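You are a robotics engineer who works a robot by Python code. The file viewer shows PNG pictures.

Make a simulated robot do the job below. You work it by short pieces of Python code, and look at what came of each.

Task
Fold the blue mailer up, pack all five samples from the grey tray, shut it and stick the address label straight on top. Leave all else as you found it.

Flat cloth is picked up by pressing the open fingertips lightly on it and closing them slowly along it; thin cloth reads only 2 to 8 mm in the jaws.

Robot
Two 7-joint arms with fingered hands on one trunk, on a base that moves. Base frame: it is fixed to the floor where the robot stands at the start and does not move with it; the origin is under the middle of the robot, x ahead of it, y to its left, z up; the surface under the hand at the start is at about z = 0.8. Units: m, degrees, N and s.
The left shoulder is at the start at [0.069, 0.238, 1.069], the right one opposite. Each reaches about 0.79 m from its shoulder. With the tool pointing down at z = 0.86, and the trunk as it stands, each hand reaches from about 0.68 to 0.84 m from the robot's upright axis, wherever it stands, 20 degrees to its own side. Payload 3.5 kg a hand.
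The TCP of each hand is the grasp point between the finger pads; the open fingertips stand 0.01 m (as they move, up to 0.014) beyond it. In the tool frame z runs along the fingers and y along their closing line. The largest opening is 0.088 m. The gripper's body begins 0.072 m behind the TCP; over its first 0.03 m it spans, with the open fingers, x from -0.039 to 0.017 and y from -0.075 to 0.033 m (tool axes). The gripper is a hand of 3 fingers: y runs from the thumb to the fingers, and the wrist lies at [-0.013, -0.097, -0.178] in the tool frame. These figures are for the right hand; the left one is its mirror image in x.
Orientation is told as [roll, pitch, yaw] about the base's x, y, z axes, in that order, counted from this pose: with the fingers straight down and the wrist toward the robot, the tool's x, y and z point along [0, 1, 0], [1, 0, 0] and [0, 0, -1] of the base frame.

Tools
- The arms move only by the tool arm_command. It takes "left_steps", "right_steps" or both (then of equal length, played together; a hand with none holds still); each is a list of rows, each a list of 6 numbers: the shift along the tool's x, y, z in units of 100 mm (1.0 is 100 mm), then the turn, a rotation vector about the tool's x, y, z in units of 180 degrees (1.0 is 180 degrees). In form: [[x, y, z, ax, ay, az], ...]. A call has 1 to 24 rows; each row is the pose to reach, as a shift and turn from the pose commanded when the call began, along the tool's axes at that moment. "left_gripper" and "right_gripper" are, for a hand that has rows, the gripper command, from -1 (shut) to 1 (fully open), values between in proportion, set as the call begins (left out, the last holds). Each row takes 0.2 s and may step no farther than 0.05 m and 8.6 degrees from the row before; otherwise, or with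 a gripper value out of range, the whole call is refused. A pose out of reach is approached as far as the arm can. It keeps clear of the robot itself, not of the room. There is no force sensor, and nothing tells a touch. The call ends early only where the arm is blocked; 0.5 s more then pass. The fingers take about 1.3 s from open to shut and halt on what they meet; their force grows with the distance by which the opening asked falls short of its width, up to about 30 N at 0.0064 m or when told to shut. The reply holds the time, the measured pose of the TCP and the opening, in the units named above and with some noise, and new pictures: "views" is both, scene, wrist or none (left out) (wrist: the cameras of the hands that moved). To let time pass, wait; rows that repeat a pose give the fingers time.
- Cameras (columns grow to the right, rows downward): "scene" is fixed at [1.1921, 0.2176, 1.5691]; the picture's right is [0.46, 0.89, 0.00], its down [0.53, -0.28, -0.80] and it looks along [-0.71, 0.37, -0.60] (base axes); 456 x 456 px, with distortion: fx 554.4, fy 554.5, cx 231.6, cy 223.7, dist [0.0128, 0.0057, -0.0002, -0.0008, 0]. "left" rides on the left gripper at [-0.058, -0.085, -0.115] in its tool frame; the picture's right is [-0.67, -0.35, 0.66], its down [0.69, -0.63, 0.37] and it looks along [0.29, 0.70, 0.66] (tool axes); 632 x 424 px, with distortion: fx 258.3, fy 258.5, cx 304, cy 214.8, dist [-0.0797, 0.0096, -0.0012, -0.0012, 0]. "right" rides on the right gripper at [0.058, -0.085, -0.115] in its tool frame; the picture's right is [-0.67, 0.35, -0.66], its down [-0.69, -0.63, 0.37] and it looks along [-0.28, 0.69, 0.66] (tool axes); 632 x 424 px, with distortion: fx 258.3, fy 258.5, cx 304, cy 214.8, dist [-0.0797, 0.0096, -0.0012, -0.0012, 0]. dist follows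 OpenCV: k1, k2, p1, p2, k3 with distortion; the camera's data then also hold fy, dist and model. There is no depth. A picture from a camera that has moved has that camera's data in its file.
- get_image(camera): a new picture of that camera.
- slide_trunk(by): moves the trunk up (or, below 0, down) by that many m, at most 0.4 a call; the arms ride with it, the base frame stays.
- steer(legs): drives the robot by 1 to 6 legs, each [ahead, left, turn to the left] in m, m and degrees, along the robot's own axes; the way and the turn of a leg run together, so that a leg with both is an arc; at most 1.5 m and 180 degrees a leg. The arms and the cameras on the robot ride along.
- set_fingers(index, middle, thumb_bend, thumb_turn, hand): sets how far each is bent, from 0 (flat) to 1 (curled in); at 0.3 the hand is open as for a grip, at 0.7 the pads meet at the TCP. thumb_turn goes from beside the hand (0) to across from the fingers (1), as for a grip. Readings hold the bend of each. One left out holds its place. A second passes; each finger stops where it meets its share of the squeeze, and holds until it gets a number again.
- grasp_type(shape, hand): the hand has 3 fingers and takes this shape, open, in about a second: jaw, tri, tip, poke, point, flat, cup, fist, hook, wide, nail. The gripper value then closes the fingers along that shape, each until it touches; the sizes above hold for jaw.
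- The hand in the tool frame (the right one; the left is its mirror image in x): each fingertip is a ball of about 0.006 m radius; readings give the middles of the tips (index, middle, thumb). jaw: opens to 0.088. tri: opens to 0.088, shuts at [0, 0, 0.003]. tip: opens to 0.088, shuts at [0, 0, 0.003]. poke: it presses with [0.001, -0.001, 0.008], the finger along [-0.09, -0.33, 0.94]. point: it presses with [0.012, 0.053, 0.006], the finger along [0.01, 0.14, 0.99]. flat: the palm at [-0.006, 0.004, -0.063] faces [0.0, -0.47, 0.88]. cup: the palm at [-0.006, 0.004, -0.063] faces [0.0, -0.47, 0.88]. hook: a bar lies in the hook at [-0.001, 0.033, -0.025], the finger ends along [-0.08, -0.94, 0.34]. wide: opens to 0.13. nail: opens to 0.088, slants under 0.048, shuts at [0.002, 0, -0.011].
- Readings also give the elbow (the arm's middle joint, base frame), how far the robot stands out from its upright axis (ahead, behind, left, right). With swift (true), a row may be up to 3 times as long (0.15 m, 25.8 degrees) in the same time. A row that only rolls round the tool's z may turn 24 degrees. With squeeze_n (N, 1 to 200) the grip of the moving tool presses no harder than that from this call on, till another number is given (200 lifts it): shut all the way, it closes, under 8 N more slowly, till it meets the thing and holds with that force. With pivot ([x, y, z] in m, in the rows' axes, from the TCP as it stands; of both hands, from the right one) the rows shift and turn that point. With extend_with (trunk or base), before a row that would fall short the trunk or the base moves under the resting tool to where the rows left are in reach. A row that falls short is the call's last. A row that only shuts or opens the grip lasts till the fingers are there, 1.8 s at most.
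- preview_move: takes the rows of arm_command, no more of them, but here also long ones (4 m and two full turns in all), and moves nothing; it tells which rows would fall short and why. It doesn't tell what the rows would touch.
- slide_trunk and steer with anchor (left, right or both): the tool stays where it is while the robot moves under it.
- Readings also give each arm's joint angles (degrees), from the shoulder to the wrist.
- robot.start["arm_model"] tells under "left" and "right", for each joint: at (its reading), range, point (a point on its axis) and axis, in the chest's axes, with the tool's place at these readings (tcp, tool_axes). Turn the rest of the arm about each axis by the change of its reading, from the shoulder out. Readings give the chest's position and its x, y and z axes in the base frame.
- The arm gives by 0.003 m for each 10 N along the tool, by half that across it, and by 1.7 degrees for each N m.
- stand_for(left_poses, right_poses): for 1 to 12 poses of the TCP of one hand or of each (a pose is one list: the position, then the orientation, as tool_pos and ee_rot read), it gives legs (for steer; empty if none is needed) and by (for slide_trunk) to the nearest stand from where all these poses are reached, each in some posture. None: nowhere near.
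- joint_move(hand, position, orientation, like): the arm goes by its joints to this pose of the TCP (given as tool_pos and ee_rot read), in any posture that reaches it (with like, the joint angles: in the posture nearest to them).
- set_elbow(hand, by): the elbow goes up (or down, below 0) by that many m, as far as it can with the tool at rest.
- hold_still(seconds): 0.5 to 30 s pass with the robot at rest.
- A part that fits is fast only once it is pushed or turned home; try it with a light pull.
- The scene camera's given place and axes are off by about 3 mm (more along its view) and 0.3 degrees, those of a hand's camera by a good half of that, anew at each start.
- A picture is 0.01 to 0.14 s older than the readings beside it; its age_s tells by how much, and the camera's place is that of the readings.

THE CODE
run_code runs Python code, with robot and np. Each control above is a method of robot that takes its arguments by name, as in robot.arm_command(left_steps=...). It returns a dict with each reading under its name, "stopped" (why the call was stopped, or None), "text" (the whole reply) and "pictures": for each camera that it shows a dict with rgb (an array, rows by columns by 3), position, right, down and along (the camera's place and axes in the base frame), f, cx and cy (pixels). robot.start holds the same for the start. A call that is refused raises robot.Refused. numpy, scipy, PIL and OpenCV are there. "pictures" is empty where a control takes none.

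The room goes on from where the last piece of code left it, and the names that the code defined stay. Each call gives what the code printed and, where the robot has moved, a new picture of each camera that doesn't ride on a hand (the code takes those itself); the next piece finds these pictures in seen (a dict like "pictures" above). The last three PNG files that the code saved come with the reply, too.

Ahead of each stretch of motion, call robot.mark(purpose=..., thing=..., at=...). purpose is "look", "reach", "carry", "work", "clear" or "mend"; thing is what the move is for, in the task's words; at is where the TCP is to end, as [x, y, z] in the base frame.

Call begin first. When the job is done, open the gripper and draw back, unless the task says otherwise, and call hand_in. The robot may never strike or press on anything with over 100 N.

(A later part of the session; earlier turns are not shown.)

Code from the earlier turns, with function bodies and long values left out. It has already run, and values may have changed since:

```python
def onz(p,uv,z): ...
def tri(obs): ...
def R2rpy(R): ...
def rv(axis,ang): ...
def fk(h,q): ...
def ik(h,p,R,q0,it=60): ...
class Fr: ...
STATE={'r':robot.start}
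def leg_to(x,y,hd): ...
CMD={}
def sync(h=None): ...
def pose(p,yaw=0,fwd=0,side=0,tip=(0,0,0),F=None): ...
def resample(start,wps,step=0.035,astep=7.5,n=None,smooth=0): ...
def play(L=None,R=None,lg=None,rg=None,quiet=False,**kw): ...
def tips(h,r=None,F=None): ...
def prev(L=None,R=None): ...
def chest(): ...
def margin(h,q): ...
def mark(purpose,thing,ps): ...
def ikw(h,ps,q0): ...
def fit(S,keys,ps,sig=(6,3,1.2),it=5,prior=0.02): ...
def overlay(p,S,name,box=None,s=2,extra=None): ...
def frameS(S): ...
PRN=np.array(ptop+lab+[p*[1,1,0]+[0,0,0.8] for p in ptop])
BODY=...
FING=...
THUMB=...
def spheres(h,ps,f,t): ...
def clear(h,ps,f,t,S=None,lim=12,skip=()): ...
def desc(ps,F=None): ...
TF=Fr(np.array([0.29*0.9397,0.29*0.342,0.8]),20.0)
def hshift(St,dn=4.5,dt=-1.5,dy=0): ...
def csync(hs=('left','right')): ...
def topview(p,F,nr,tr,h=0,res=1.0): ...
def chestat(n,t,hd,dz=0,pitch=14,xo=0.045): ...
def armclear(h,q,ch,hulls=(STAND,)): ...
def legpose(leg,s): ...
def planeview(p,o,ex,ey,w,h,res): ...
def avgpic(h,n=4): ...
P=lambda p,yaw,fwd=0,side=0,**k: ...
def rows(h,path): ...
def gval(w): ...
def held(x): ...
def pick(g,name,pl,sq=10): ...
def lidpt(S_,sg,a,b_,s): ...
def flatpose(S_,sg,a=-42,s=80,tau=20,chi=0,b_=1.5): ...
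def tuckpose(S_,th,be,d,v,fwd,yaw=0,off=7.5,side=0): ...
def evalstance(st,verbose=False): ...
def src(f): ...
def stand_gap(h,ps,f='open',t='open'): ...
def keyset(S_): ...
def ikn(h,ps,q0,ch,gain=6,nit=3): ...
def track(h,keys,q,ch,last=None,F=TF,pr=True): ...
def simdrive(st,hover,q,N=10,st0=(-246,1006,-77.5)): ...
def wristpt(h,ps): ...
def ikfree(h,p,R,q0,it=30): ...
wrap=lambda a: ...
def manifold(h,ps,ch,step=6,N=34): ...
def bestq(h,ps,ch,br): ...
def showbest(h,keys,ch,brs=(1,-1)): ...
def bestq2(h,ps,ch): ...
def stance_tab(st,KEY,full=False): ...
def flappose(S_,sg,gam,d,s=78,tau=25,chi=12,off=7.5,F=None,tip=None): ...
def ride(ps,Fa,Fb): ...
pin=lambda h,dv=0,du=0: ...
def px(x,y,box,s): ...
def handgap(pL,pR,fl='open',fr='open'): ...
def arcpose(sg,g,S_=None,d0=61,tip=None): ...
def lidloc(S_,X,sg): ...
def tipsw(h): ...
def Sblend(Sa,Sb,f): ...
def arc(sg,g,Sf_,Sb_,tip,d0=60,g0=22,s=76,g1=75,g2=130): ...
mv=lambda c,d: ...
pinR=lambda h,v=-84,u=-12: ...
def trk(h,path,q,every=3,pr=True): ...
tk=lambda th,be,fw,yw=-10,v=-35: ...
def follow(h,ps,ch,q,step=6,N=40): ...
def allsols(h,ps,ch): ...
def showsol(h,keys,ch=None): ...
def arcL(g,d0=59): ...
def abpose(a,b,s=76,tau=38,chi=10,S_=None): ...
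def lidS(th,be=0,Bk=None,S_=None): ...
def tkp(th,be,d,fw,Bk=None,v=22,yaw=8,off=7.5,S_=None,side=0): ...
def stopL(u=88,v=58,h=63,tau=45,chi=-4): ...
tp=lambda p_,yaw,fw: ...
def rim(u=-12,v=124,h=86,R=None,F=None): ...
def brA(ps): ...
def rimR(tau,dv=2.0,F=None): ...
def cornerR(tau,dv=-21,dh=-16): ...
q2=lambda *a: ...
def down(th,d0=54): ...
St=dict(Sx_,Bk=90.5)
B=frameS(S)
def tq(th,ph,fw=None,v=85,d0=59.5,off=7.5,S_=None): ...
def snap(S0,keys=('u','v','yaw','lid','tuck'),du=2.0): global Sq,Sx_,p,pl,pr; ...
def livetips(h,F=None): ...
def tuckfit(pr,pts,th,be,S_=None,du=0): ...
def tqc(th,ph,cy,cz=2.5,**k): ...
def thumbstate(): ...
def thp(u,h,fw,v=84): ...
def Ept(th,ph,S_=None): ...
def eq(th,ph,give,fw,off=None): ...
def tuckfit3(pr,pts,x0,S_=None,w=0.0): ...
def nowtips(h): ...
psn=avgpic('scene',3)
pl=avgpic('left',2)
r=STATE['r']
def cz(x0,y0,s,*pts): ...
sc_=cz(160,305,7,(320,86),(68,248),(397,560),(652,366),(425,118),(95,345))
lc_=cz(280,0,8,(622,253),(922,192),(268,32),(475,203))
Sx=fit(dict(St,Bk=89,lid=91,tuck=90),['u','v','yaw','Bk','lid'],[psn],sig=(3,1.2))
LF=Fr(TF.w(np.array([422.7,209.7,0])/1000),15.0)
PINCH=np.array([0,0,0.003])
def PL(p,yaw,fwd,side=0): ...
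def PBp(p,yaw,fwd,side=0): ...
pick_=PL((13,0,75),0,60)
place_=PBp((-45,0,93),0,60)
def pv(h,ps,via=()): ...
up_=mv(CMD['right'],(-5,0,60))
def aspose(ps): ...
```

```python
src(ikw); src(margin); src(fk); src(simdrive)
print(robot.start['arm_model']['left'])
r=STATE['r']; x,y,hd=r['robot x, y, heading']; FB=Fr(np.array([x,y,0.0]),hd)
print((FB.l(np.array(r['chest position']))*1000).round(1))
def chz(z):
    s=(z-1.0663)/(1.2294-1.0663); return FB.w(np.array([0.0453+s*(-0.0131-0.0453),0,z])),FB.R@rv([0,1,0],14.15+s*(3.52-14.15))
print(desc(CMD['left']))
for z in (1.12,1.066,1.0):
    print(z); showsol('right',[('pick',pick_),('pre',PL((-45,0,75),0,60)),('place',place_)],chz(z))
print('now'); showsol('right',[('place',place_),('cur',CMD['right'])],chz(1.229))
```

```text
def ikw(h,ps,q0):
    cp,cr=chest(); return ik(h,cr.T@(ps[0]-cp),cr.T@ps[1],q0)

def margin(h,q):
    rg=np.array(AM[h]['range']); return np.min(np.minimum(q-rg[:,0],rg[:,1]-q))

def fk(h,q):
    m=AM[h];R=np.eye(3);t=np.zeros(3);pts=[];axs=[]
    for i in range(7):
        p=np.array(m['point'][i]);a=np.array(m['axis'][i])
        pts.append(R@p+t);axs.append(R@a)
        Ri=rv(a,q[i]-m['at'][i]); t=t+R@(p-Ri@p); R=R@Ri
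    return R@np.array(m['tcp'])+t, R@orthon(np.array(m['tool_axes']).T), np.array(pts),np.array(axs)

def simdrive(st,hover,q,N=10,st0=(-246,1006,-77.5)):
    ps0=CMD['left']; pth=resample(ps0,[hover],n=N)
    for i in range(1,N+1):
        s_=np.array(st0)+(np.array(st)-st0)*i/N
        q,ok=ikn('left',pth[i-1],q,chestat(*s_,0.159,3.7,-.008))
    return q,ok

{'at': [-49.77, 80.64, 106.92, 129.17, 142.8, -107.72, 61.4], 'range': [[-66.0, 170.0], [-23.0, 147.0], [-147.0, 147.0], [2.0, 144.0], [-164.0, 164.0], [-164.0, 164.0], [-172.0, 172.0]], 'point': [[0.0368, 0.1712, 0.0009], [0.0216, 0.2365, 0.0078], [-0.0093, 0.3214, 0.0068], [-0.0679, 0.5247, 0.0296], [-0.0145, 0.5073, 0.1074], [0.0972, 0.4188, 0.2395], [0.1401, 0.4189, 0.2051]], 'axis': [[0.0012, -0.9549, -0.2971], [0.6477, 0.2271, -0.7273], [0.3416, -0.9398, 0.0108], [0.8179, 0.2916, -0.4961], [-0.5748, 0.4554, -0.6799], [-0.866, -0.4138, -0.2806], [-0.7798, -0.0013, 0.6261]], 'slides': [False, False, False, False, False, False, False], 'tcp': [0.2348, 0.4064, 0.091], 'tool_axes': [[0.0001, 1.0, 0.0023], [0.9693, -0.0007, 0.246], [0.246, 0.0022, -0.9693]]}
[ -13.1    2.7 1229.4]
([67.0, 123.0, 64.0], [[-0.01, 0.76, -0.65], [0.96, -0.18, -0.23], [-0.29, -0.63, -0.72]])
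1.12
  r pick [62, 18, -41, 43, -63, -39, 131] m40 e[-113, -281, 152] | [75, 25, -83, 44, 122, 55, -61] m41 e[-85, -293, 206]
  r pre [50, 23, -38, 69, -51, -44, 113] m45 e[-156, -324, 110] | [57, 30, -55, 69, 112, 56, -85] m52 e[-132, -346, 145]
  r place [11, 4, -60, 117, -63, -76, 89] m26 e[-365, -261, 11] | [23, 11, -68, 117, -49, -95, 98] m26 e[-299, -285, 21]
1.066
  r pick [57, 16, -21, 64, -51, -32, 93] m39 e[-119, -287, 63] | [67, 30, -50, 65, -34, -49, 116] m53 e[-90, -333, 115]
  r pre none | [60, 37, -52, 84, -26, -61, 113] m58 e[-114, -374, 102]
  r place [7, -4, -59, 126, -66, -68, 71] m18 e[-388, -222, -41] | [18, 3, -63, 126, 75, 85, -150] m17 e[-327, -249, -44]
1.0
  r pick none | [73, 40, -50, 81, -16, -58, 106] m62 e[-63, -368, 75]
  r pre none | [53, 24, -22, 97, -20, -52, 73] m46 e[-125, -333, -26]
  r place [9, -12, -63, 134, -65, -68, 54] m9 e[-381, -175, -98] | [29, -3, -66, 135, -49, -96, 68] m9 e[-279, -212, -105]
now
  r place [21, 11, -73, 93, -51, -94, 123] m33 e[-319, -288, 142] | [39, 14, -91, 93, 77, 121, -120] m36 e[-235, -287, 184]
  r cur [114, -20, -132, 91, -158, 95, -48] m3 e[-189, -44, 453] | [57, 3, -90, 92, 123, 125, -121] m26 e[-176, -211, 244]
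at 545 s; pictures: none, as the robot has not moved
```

```python
def ikc(h,ps,q,ch): return ik(h,ch[1].T@(ps[0]-ch[0]),ch[1].T@ps[1],q)
def boxd(Pw):
    l=B.l(Pw)*1000; d=np.maximum(np.abs(l-[1,0,40])-[82,127,40],0); return np.linalg.norm(d,axis=-1)
def armgap(h,q,ch):
    Pq=ch[0]+fk(h,q)[2]@ch[1].T
    pts_=np.concatenate([np.linspace(Pq[3],Pq[5],12),np.linspace(Pq[5],Pq[6],4)])
    l=TF.l(pts_)*1000; tb=np.hypot(np.maximum(-l[:,0],0),l[:,2])
    return round(boxd(pts_).min()-45),round(tb.min()-45),np.round(B.l(Pq[[3,5,6]])*1000).astype(int).tolist()
def handbox(h,ps,f='open'):
    nm,P_,rs=spheres(h,ps,f,f); d=boxd(P_)-rs*1000; i=np.argmin(d); return nm[i],round(d[i])
def simp(h,path,q,ch,every=2,f='open'):
    for i,p_ in enumerate(path):
        q,ok=ikc(h,p_,q,ch)
        if i%every==0 or i==len(path)-1 or not ok: print(' ',i,np.round(q).astype(int).tolist(),'' if ok else 'FAIL',armgap(h,q,ch),handbox(h,p_,f))
    return q
def simtrunk(h,ps,q,z0,z1,anchor=False):
    for s in np.linspace(0,1,6)[1:]:
        z=z0+s*(z1-z0); p_=ps if anchor else (ps[0]+[0,0,z-z0],ps[1]); q,ok=ikc(h,p_,q,chz(z))
    print(' trunk',np.round(q).astype(int).tolist(),ok,armgap(h,q,chz(z1)),handbox(h,p_)); return q,p_
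DZ=70; Z1=1.229-DZ/1000; YW=6; FW=58; YO=-8
c=CMD['right']; qR=np.array(r['right_joint angles'])
hovR=PL((-15,YO,130+DZ),YW,FW); pickR=PL((13,YO,75),YW,FW)
pR1=resample(c,[mv(c,(-6,0,22)),mv(c,(-4,-4,62)),PBp((60,-50,195),3,42),hovR],step=0.04,smooth=1)
q=simp('right',pR1,qR,chz(1.229)); q,h2=simtrunk('right',hovR,q,1.229,Z1)
pR2=resample(h2,[PL((0,YO,88),YW,FW),pickR],step=0.02); q=simp('right',pR2,q,chz(Z1),1); print(clear('right',pickR,'open','open'))
pR3=resample(pickR,[PL((-5,YO,110),YW,FW),PL((-40,YO,165),YW,FW),PBp((-45,YO,165),YW,FW),PBp((-45,YO,93),YW,FW)],step=0.04); q=simp('right',pR3,q,chz(Z1),2,'shut')
print('left')
cl=CMD['left']; qL=np.array(r['left_joint angles'])
hovL=mv(cl,(5,-10,50+DZ)); pL1=resample(cl,[mv(cl,(4,0,30)),hovL],step=0.04)
q=simp('left',pL1,qL,chz(1.229)); q,h3=simtrunk('left',hovL,q,1.229,Z1)
pinL=(B.w(np.array([38,0,85])/1000)-cl[1]@PINCH,cl[1]); pL2=resample(h3,[mv(pinL,(0,0,30)),pinL],step=0.04); q=simp('left',pL2,q,chz(Z1),1,'shut')
print(handgap(pinL,PBp((-45,YO,93),YW,FW),'shut','open'))
```

```text
0 [55, 5, -84, 99, 32, -130, 142]  (112, 169, [[-178, -219, 239], [-228, 64, 226], [-178, 64, 203]]) ('thtip', 19)
  2 [59, 13, -81, 107, 32, -130, 140]  (128, 197, [[-156, -257, 262], [-204, 26, 257], [-153, 27, 238]]) ('thtip', 44)
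  4 [65, 26, -85, 112, 28, -120, 139]  (125, 202, [[-135, -313, 306], [-164, -30, 262], [-111, -28, 247]]) ('thtip', 62)
  6 [71, 36, -90, 110, 20, -105, 139]  (126, 206, [[-127, -352, 351], [-115, -79, 260], [-61, -76, 251]]) ('thtip', 74)
  8 [75, 39, -95, 99, 10, -89, 141]  (118, 198, [[-123, -361, 376], [-51, -114, 248], [3, -110, 243]]) ('thtip', 77)
  10 [78, 38, -99, 83, 0, -74, 145]  (109, 188, [[-119, -353, 384], [14, -146, 234], [69, -142, 233]]) ('cam', 103)
  12 [78, 32, -102, 60, -14, -59, 154]  (105, 176, [[-113, -325, 374], [81, -179, 221], [136, -174, 224]]) ('cam', 94)
  13 [77, 25, -104, 42, -23, -51, 163]  (109, 169, [[-113, -295, 358], [115, -195, 214], [170, -189, 219]]) ('cam', 101)
 trunk [81, 34, -101, 57, -19, -58, 158] True (54, 99, [[-89, -328, 296], [115, -195, 144], [170, -189, 148]]) ('wrist', 49)
  0 [80, 31, -102, 51, -22, -56, 161]  (47, 84, [[-90, -315, 284], [121, -195, 129], [175, -189, 134]]) ('wrist', 42)
  1 [79, 27, -103, 44, -24, -54, 164]  (42, 69, [[-92, -300, 270], [126, -195, 114], [180, -189, 119]]) ('wrist', 38)
  2 [77, 22, -104, 35, -28, -51, 169]  (41, 55, [[-95, -279, 254], [132, -195, 100], [187, -189, 105]]) ('wrist', 37)
  3 [68, 13, -57, 18, -83, -36, 169] FAIL (38, 46, [[-112, -246, 218], [140, -195, 91], [195, -189, 96]]) ('wrist', 42)

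  0 [59, 22, -45, 47, -65, -31, 134]  (46, 78, [[-130, -306, 195], [126, -195, 123], [180, -190, 128]]) ('wrist', 41)
  2 [51, 29, -39, 76, -35, -38, 100]  (72, 132, [[-157, -354, 177], [79, -190, 179], [133, -184, 184]]) ('cam', 54)
  4 [43, 29, -39, 94, -28, -51, 93]  (58, 117, [[-190, -363, 146], [8, -158, 179], [62, -152, 184]]) ('cam', 51)
  6 [35, 26, -42, 108, -28, -62, 89]  (50, 114, [[-223, -356, 117], [-64, -125, 179], [-9, -120, 184]]) ('wrist', 49)
  8 [29, 21, -47, 118, -31, -71, 86]  (58, 127, [[-259, -337, 91], [-135, -93, 179], [-80, -87, 184]]) ('cam', 56)
  10 [23, 15, -55, 124, -38, -79, 85]  (80, 146, [[-296, -311, 70], [-206, -61, 179], [-152, -55, 184]]) ('thtip', 73)
  12 [18, 14, -63, 121, -48, -81, 91]  (87, 131, [[-327, -305, 61], [-247, -42, 146], [-193, -36, 151]]) ('thtip', 40)
  13 [16, 15, -64, 115, -53, -79, 98]  (71, 99, [[-334, -312, 61], [-247, -42, 107], [-193, -36, 112]]) ('thtip', 1)
left
  0 [43, 45, -45, 80, -108, 55, -166]  (109, 152, [[-224, 390, 278], [29, 261, 236], [48, 227, 197]]) ('thtip', 21)
  2 [47, 50, -44, 87, -110, 60, -159]  (155, 212, [[-216, 402, 305], [30, 254, 296], [49, 221, 257]]) ('midtip', 59)
  3 [49, 51, -43, 89, -110, 62, -156]  (181, 242, [[-211, 406, 319], [30, 251, 326], [49, 218, 287]]) ('midtip', 86)
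 trunk [50, 55, -41, 97, -112, 62, -152] True (119, 172, [[-201, 421, 245], [30, 251, 256], [49, 218, 217]]) ('midtip', 33)
  0 [51, 53, -43, 101, -118, 62, -144]  (104, 173, [[-192, 409, 240], [20, 216, 257], [39, 183, 218]]) ('midtip', 20)
  1 [53, 49, -46, 103, -125, 62, -137]  (96, 174, [[-181, 395, 234], [10, 181, 258], [29, 148, 219]]) ('midtip', 21)
  2 [55, 46, -48, 105, -131, 63, -130]  (95, 175, [[-170, 377, 229], [-1, 147, 259], [18, 113, 220]]) ('midtip', 22)
  3 [52, 43, -49, 103, -133, 60, -130]  (65, 145, [[-175, 370, 213], [-3, 140, 229], [16, 107, 190]]) ('midtip', -6)
('th', 'idxtip', 38)
at 545 s; pictures: none, as the robot has not moved
```

```python
c=CMD['right']; cl=CMD['left']
pR0=resample(c,[mv(c,(-6,0,22)),mv(c,(-4,-4,62))],n=3); pL0=resample(cl,[mv(cl,(4,0,26)),mv(cl,(5,-3,62))],n=3)
prev(L=pL0,R=pR0)
mark('clear','blue mailer',pR0[-1])
r=play(L=pL0,R=pR0,rg=gval(62),quiet=True); print(r['stopped'],r['right_grip_width'],tips('right').round(1),tips('left').round(1))
pr=avgpic('right',4); psn=avgpic('scene',4); pl=avgpic('left',3)
overlay(pl,None,'a.png',s=2); overlay(pr,None,'b.png',s=2); overlay(psn,None,'c.png',box=(20,80,280,310),s=4)
```

```text
every row is in reach
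left fingertips at the last pose, as now bent (base frame): [[0.311, 0.633, 0.919], [0.307, 0.643, 0.91], [0.24, 0.629, 0.934]]
right fingertips at the last pose, as now bent (base frame): [[0.168, 0.567, 0.947], [0.173, 0.555, 0.946], [0.124, 0.554, 0.919]]
None 0.0586 [[-25.4  80.9 156.1]
 [-25.   66.5 157.2]
 [-89.4  75.8 122.1]] [[105.2 107.  119.7]
 [104.6 116.9 110.8]
 [ 37.8 124.1 133.1]]
at 547 s; pictures: scene, a.png, b.png, c.png
```

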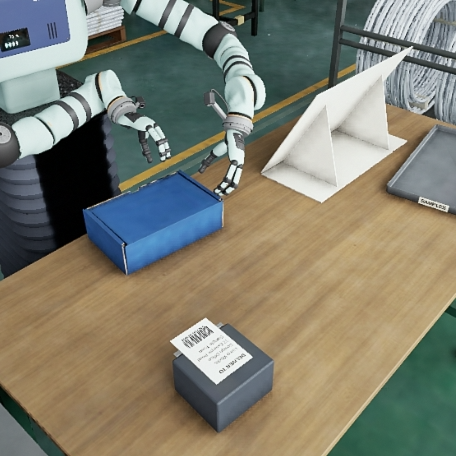

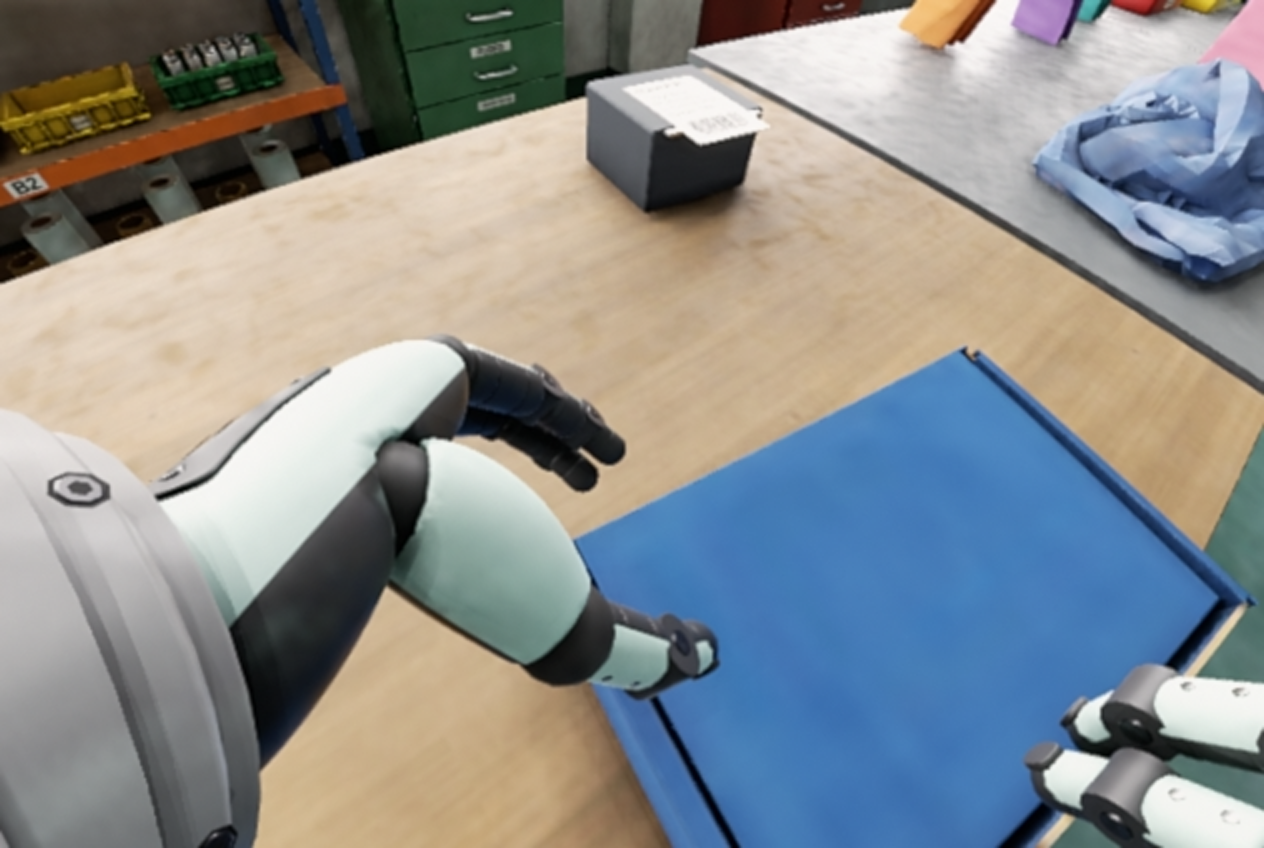

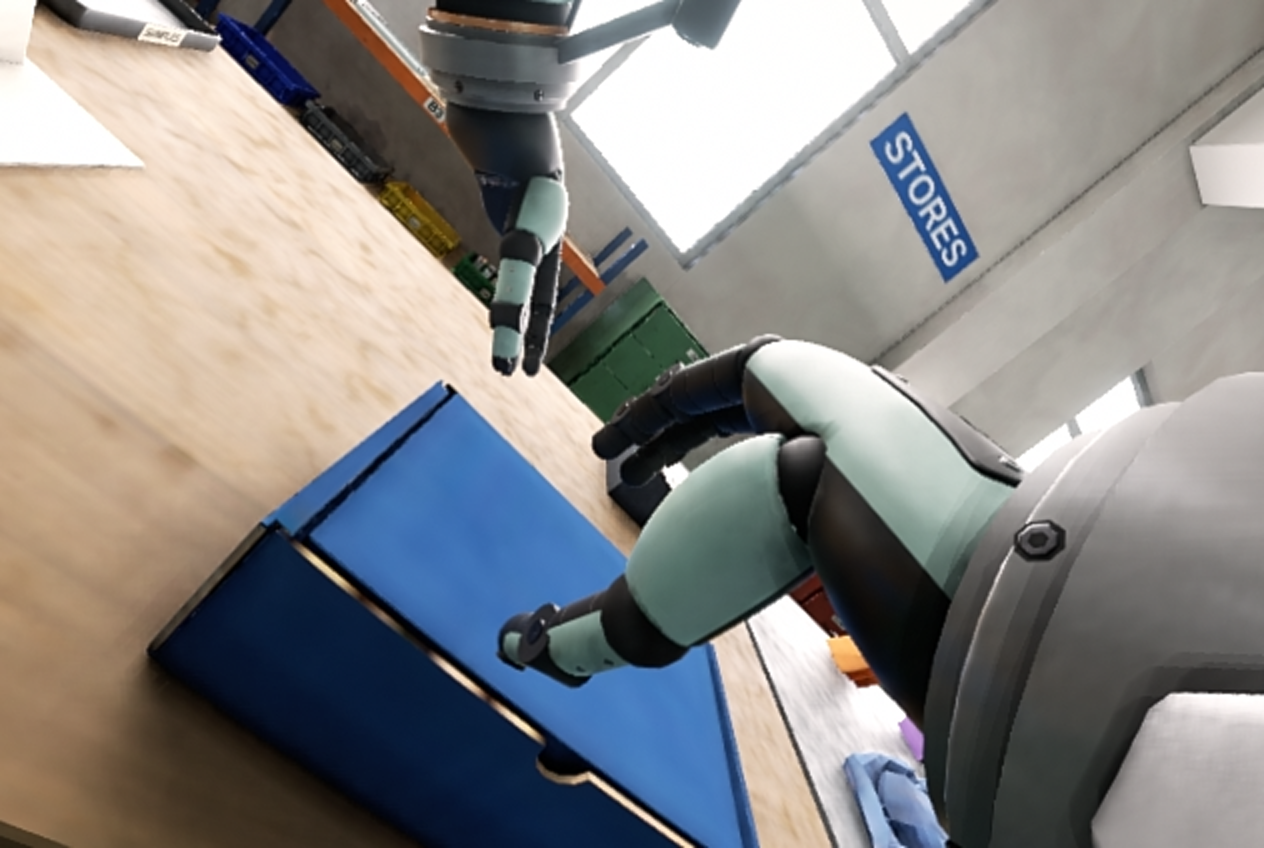

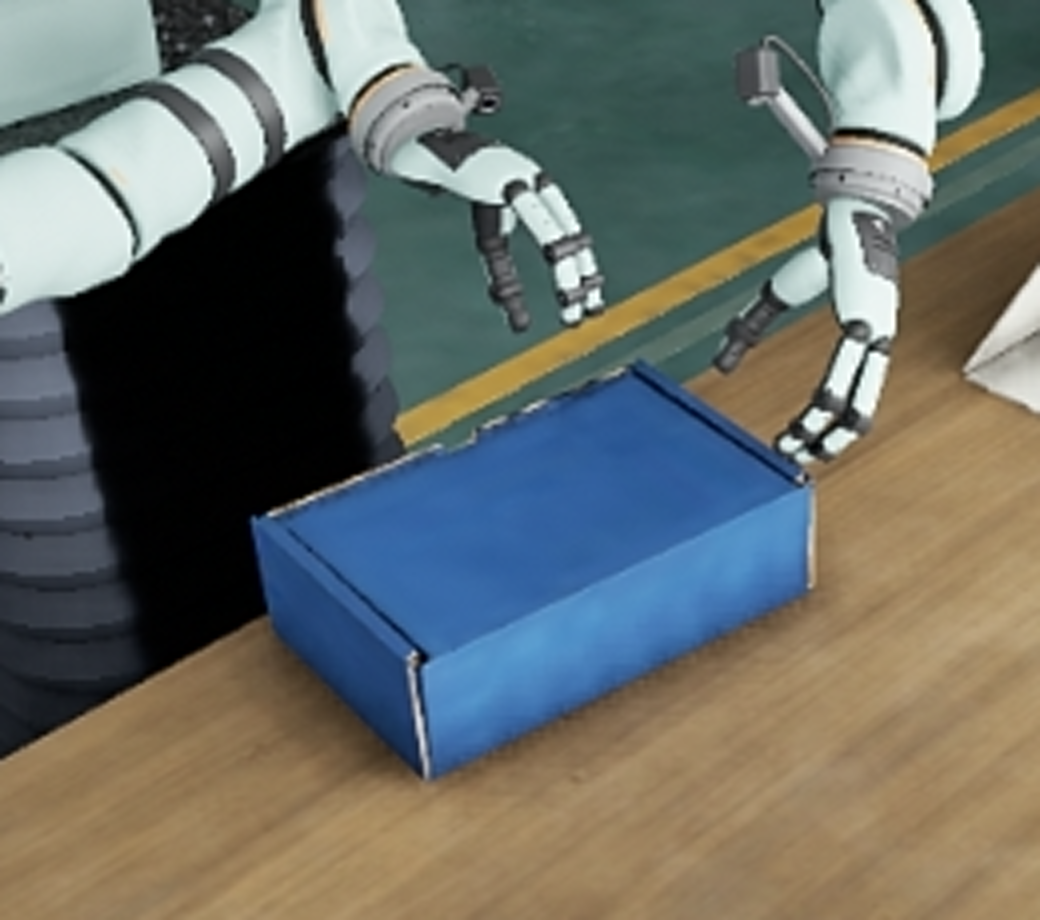

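```python
S0=dict(hshift(St,5,15),Bk=87.5,lid=93,tuck=90)
Sx=fit(S0,['u','v','yaw'],[psn],sig=(6,3,1.2))
Sx=fit(Sx,['u','v','yaw'],[psn],sig=(2,1.0))
print(np.round(TF.l(frameS(Sx).o)*1000,1),frameS(Sx).yaw)
overlay(psn,Sx,'a.png',box=(60,150,240,290),s=6); overlay(pl,Sx,'b.png',s=2); overlay(pr,Sx,'c.png',s=2)
```

```text
{'u': -38.3, 'v': 8.8, 'yaw': -30.9, 'F': 89.0, 'h': 0.0, 'rx': 0.0, 'ry': 0.0, 'Bk': 87.5, 'eFL': 90.0, 'eFR': 90.0, 'eBL': 90.0, 'lid': 93.0, 'eBR': 90.9, 'sR': 90.0, 'rollR': 180.0, 'sL': 90.0, 'rollL': 180.0, 'dR': 86.9, 'dL': 90.0, 'tuck': 90.0} 21
{'u': -38.3, 'v': 8.8, 'yaw': -30.9, 'F': 89.0, 'h': 0.0, 'rx': 0.0, 'ry': 0.0, 'Bk': 87.5, 'eFL': 90.0, 'eFR': 90.0, 'eBL': 90.0, 'lid': 93.0, 'eBR': 90.9, 'sR': 90.0, 'rollR': 180.0, 'sL': 90.0, 'rollL': 180.0, 'dR': 86.9, 'dL': 90.0, 'tuck': 90.0} 25
[112.9 402.5   0. ] 12.11621885907256
at 547 s; pictures: a.png, b.png, c.png
```

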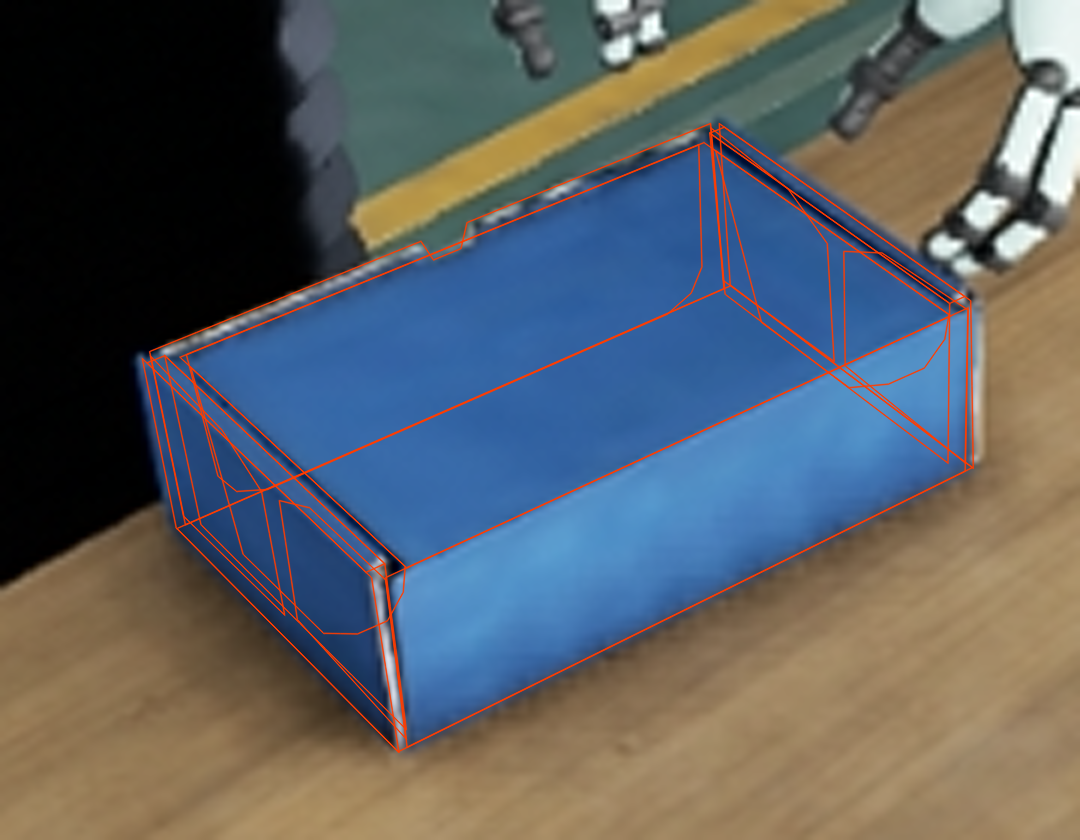

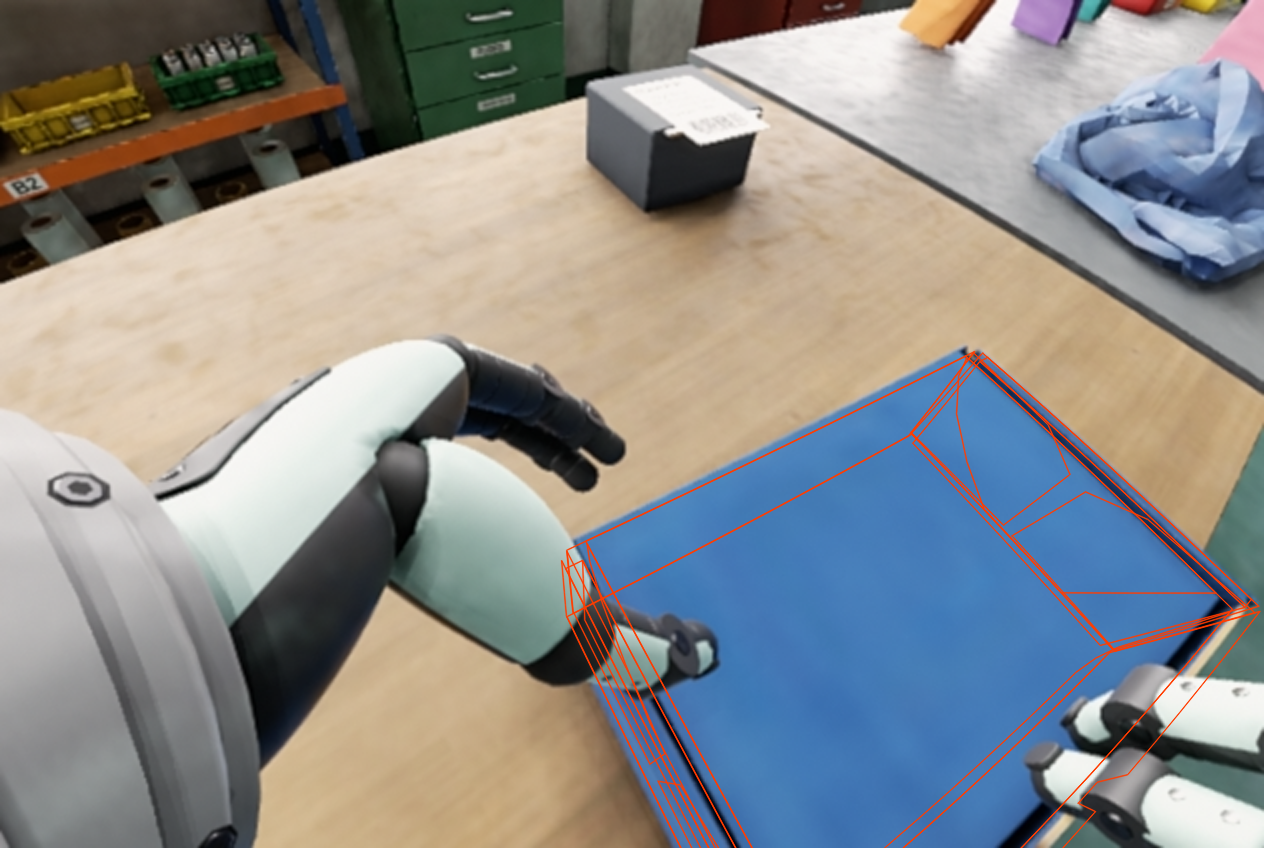

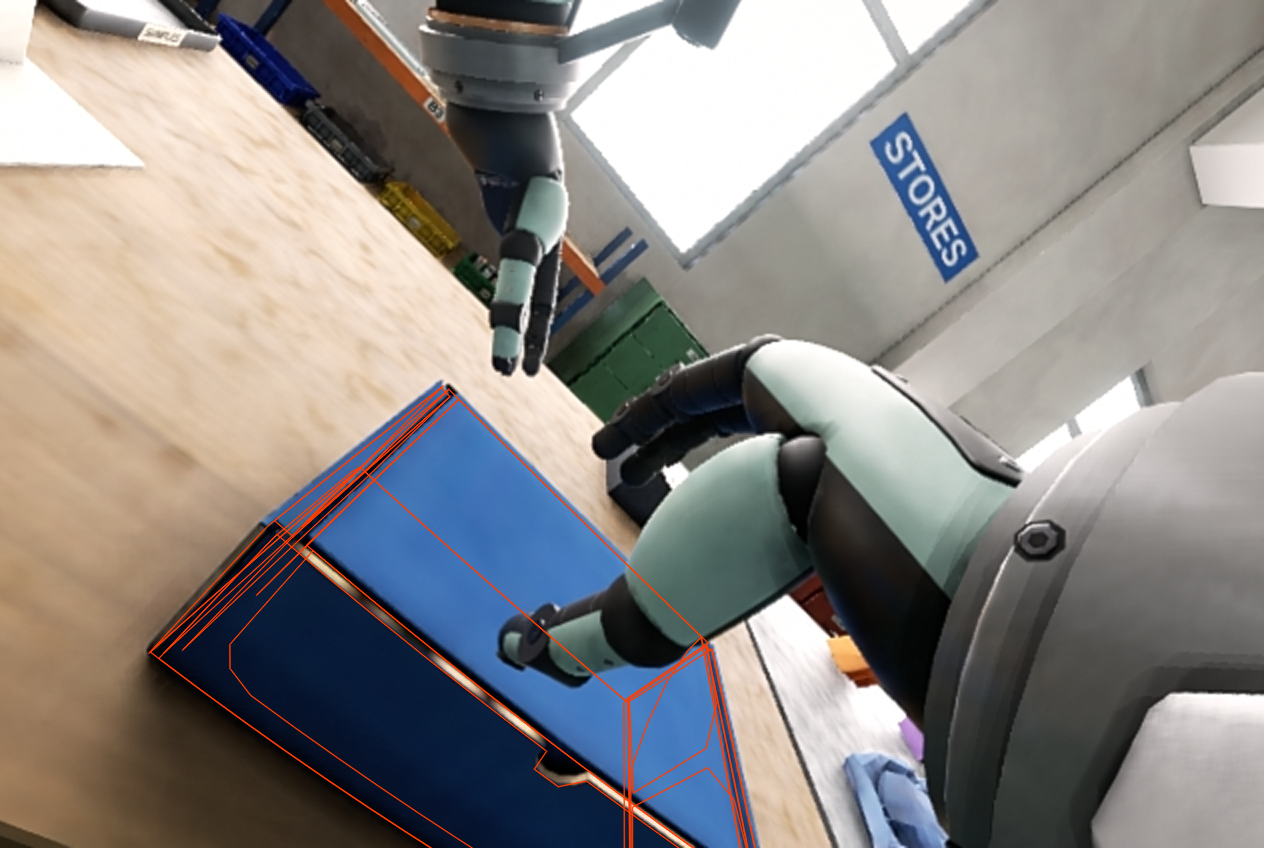

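```python
St=dict(Sx,Bk=86.5,lid=93.5); S=dict(St); B=frameS(St); print(B.yaw,TF.l(B.o))
r=STATE['r']; DZ=100; Z1=r['chest position'][2]-DZ/1000; print(Z1)
c=CMD['right']; qR=np.array(r['right_joint angles'])
hovR=PL((-15,YO,130+DZ),YW,FW); pickR=PL((13,YO,75),YW,FW)
pR1=resample(c,[PBp((60,-55,205),5,43),hovR],step=0.04,smooth=2)
q=simp('right',pR1,qR,chz(1.229),3); q,h2=simtrunk('right',hovR,q,1.229,Z1)
pR2=resample(h2,[PL((0,YO,88),YW,FW),pickR],step=0.02); q=simp('right',pR2,q,chz(Z1),1)
pR3=resample(pickR,[PL((-5,YO,110),YW,FW),PL((-40,YO,165),YW,FW),PBp((-45,YO,165),YW,FW),PBp((-45,YO,93),YW,FW)],step=0.04); q=simp('right',pR3,q,chz(Z1),3,'shut')
print('left',r['left_joint angles'])
cl=CMD['left']; qL=np.array(r['left_joint angles']); q,h3=simtrunk('left',cl,qL,1.229,Z1,True)
print([handgap(cl,p_) for p_ in pR1[:6]])
prev(R=pR1)
```

```text
12.11621885907256 [0.11290679 0.40254534 0.        ]
1.1281999999999999
  0 [58, 11, -81, 106, 33, -132, 140]  (135, 198, [[-154, -267, 257], [-218, 13, 258], [-167, 16, 238]]) ('thtip', 44)
  3 [68, 29, -85, 111, 26, -116, 139]  (131, 211, [[-119, -343, 325], [-149, -63, 267], [-96, -59, 256]]) ('thtip', 75)
  6 [76, 39, -93, 101, 13, -92, 140]  (133, 213, [[-110, -377, 381], [-56, -121, 263], [-2, -115, 258]]) ('thtip', 92)
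  9 [80, 38, -99, 76, -3, -68, 146]  (131, 207, [[-104, -366, 396], [48, -169, 252], [102, -162, 252]]) ('cam', 121)
  11 [80, 30, -102, 49, -20, -51, 158]  (138, 199, [[-100, -329, 380], [118, -201, 244], [173, -193, 249]]) ('cam', 128)
 trunk [85, 40, -99, 67, -15, -61, 152] True (59, 98, [[-68, -367, 286], [118, -201, 143], [172, -193, 148]]) ('cam', 48)
  0 [84, 37, -99, 63, -17, -59, 154]  (52, 83, [[-68, -357, 275], [124, -201, 128], [178, -193, 133]]) ('cam', 47)
  1 [83, 35, -100, 58, -19, -58, 157]  (48, 69, [[-68, -347, 264], [129, -201, 114], [183, -192, 119]]) ('wrist', 44)
  2 [82, 32, -101, 52, -22, -56, 160]  (47, 55, [[-69, -334, 252], [135, -201, 100], [189, -192, 105]]) ('wrist', 43)
  3 [81, 27, -102, 43, -25, -53, 163]  (52, 44, [[-71, -313, 239], [146, -200, 89], [200, -192, 94]]) ('wrist', 47)
  0 [83, 36, -99, 60, -18, -58, 155]  (52, 79, [[-68, -352, 269], [129, -201, 124], [183, -192, 128]]) ('wrist', 47)
  3 [86, 48, -94, 93, -3, -77, 143]  (67, 134, [[-78, -406, 306], [46, -180, 179], [100, -172, 184]]) ('cam', 51)
  6 [79, 45, -88, 113, 7, -103, 139]  (54, 134, [[-82, -401, 270], [-62, -129, 179], [-8, -122, 184]]) ('wrist', 49)
  9 [68, 32, -82, 125, 11, -130, 136]  (64, 139, [[-95, -356, 196], [-170, -79, 179], [-115, -72, 184]]) ('flange', 61)
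  12 [58, 19, -87, 123, 6, -144, 137]  (87, 98, [[-133, -305, 129], [-247, -42, 146], [-193, -36, 151]]) ('thtip', 40)
  13 [57, 19, -91, 117, 2, -141, 142]  (71, 94, [[-141, -308, 121], [-247, -42, 107], [-193, -36, 112]]) ('thtip', 1)
left [43.8, 48.0, -43.2, 86.2, -111.5, 58.3, -160.3]
 trunk [52, 60, -37, 102, -112, 67, -150] True (128, 184, [[-223, 411, 230], [10, 247, 268], [31, 214, 229]]) ('midtip', 29)
[('thtip', 'idxtip', 74), ('th', 'idxtip', 103), ('thtip', 'thtip', 127), ('thtip', 'thtip', 146), ('thtip', 'cam', 161), ('thtip', 'cam', 161)]
every row is in reach
right fingertips at the last pose, as now bent (base frame): [[0.601, 0.442, 1.061], [0.607, 0.428, 1.061], [0.566, 0.423, 0.999]]
at 547 s; pictures: scene
```

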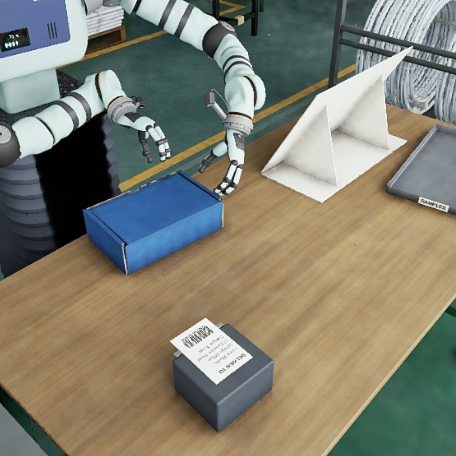

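```python
mark('reach','address label',pickR)
r=play(R=pR1,quiet=True); print(r['stopped'],r['chest position'],r['right_joint angles'])
if not r['stopped']:
    r=robot.slide_trunk(by=-0.10,anchor='left'); STATE['r']=r; print(r['stopped']); sync(); csync()
    print(r['chest position'],r['right_joint angles'],r['left_joint angles'],desc(CMD['right'],LF),desc(CMD['left']))
pr=avgpic('right',4); psn=avgpic('scene',4); pl=avgpic('left',3)
LAB=np.array([[0,38,75],[0,-38,75],[116,-38,75],[116,38,75],[25.5,50,75],[25.5,-50,75]])/1000
overlay(pl,None,'a.png',s=2,extra=LF.w(LAB)); overlay(pr,None,'b.png',s=2,extra=LF.w(LAB)); overlay(psn,None,'c.png',box=(20,150,300,440),s=3,extra=LF.w(LAB))
```

```text
None [-0.1983, 0.3616, 1.2272] [78.8, 32.2, -98.0, 53.4, -20.8, -51.5, 154.3]
None
csync left [-0.8  0.  -1.4]
csync right [-0.2 -2.1 -0.2]
[-0.1688, 0.37, 1.1268] [52.4, 23.1, -27.7, 68.2, -40.6, -28.0, 90.8] [52.2, 59.8, -36.4, 103.7, -112.9, 67.4, -148.1] ([-17.0, -7.0, 132.0], [[-0.1, 0.99, -0.0], [0.53, 0.06, 0.85], [0.84, 0.09, -0.53]]) ([59.0, 111.0, 127.0], [[-0.05, 0.76, -0.65], [0.97, -0.13, -0.22], [-0.26, -0.64, -0.72]])
at 552 s; pictures: scene, a.png, b.png, c.png
```

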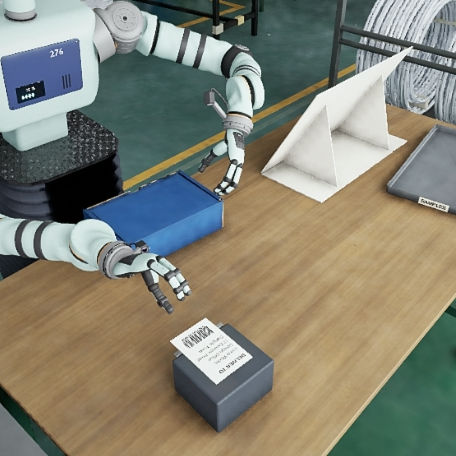

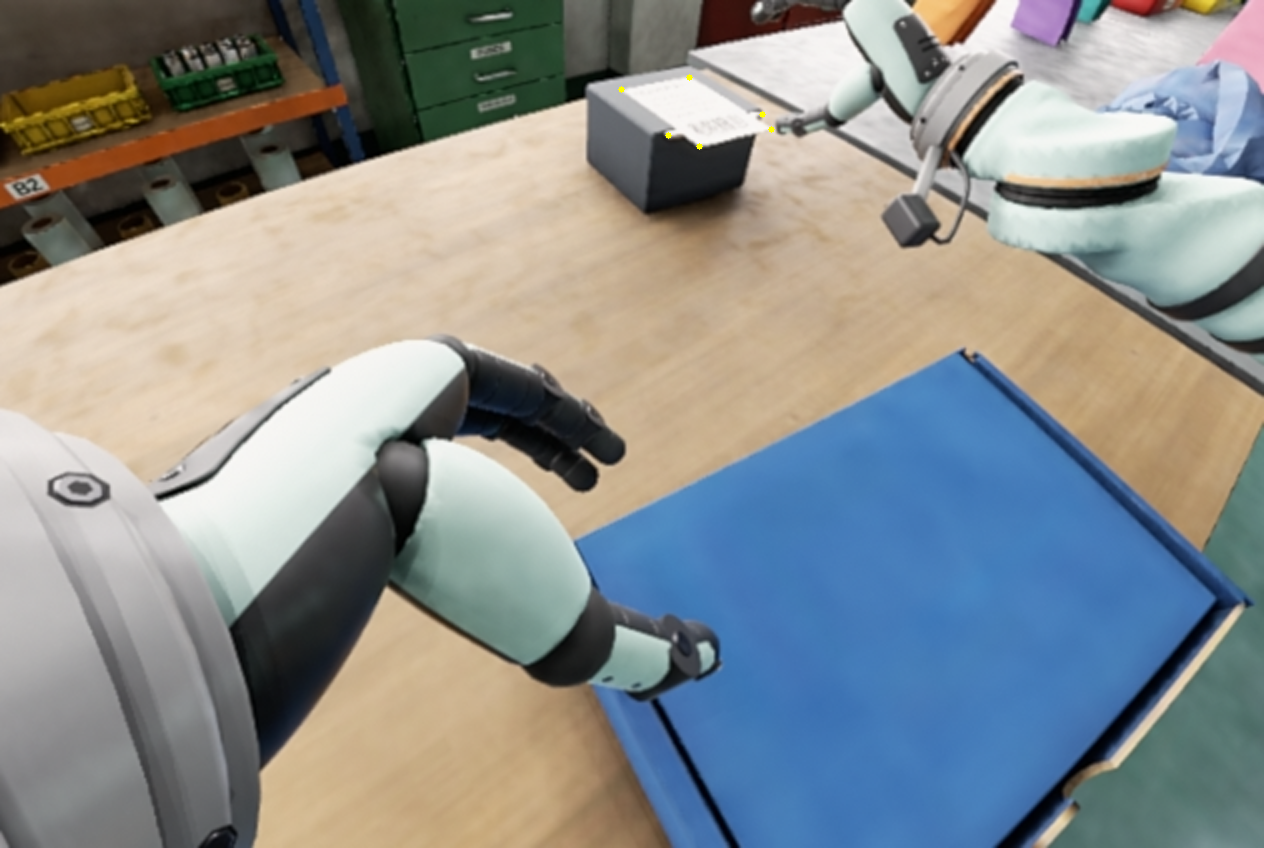

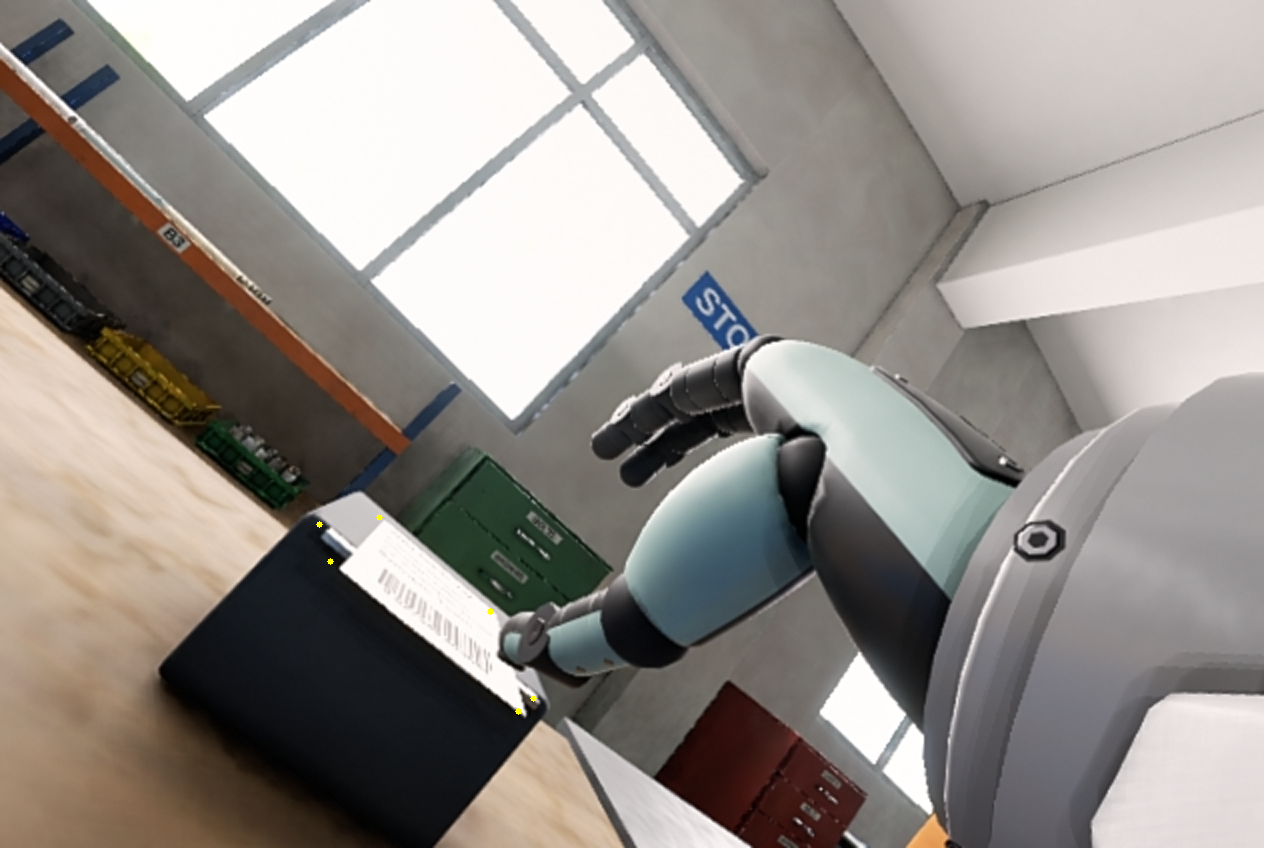

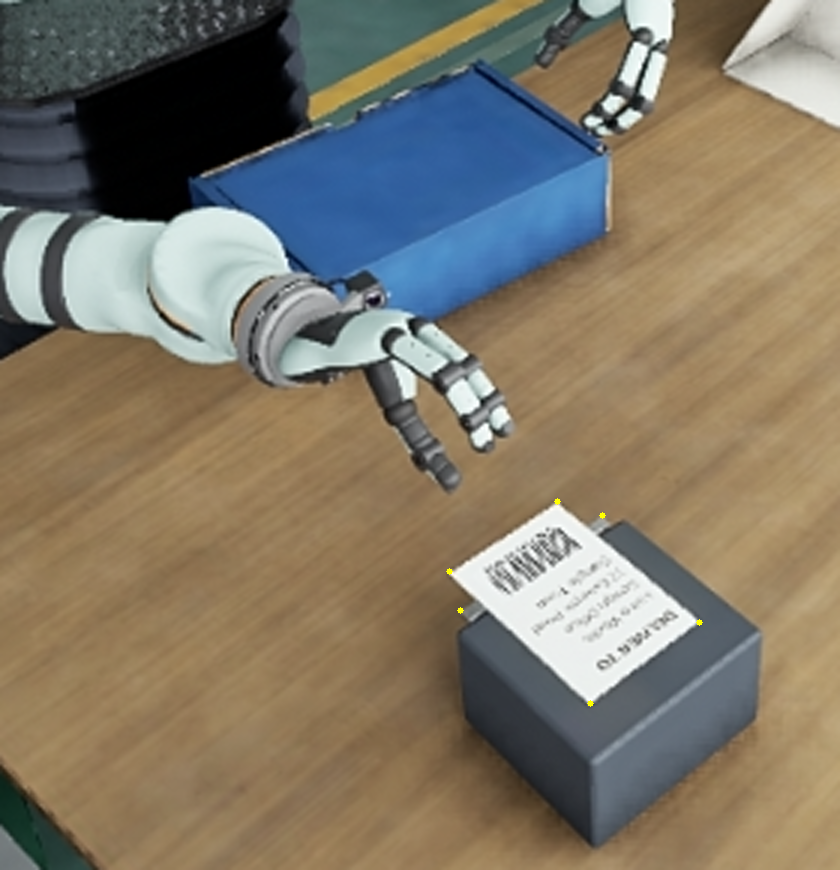

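```python
overlay(pr,None,'a.png',box=(145,235,290,375),s=7,extra=LF.w(LAB))
for nm,a,b in (('NL',sc_[0],q2((339,567))[0]),('NR',sc_[1],q2((526,716))[0])):
    X,e=tri([(psn,a),(pr,b)]); print(nm,(LF.l(X)*1000).round(1),e)
r=STATE['r']; qR=np.array(r['right_joint angles']); ch=chest(); print(armgap('right',qR,ch), (TF.l(np.array(r['right_elbow']))*1000).round())
pR2=resample(CMD['right'],[PL((0,YO,88),YW,FW),pickR],step=0.02); q=simp('right',pR2,qR,ch,1)
prev(R=pR2)
pR3=resample(pickR,[PL((-5,YO,110),YW,FW),PL((-40,YO,165),YW,FW),PBp((-45,YO,165),YW,FW),PBp((-45,YO,93),YW,FW)],step=0.04); q=simp('right',pR3,q,ch,3,'shut')
prev(R=pR2+pR3)
```

```text
NL [ 1.1 36.1 75.6] [array([-0.5,  0.5]), array([-0.7, -1.9])]
NR [ -0.  -39.6  75.6] [array([-0.8,  0.2]), array([-1.4, -1.7])]
(61, 93, [[-134, -344, 135], [115, -201, 148], [169, -193, 152]]) [-67.  83. 136.]
  0 [53, 20, -25, 62, -51, -24, 97]  (53, 85, [[-133, -329, 132], [124, -200, 130], [178, -192, 134]]) ('cam', 47)
  1 [53, 18, -24, 57, -63, -22, 105]  (48, 70, [[-133, -318, 131], [129, -201, 115], [183, -192, 119]]) ('wrist', 44)
  2 [55, 17, -24, 51, -76, -21, 118]  (46, 55, [[-129, -309, 135], [135, -201, 100], [189, -192, 105]]) ('wrist', 43)
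  3 [59, 16, -28, 42, -87, -23, 135]  (47, 44, [[-116, -299, 150], [146, -200, 89], [200, -192, 94]]) ('wrist', 47)
every row is in reach
right fingertips at the last pose, as now bent (base frame): [[0.629, 0.448, 0.905], [0.634, 0.434, 0.905], [0.594, 0.429, 0.844]]
  0 [52, 16, -18, 59, -60, -19, 95]  (52, 78, [[-137, -311, 126], [129, -201, 123], [183, -192, 128]]) ('wrist', 47)
  3 [43, 22, -25, 92, -23, -42, 73]  (67, 83, [[-170, -353, 101], [46, -180, 179], [100, -172, 184]]) ('cam', 51)
  6 [32, 14, -30, 112, -26, -58, 69]  (42, 88, [[-228, -329, 56], [-62, -129, 179], [-8, -122, 184]]) ('wrist', 49)
  9 [22, 5, -44, 124, -38, -69, 68]  (64, 129, [[-294, -290, 29], [-170, -79, 179], [-115, -72, 184]]) ('flange', 61)
  12 [12, 2, -58, 122, -54, -74, 77]  (87, 127, [[-350, -279, 20], [-247, -42, 146], [-193, -36, 151]]) ('thtip', 40)
  13 [11, 5, -59, 117, -59, -72, 86]  (71, 94, [[-357, -293, 19], [-247, -42, 107], [-193, -36, 112]]) ('thtip', 1)
every row is in reach
right fingertips at the last pose, as now bent (base frame): [[0.215, 0.509, 0.922], [0.22, 0.495, 0.922], [0.179, 0.492, 0.861]]
at 552 s; pictures: scene, a.png
```

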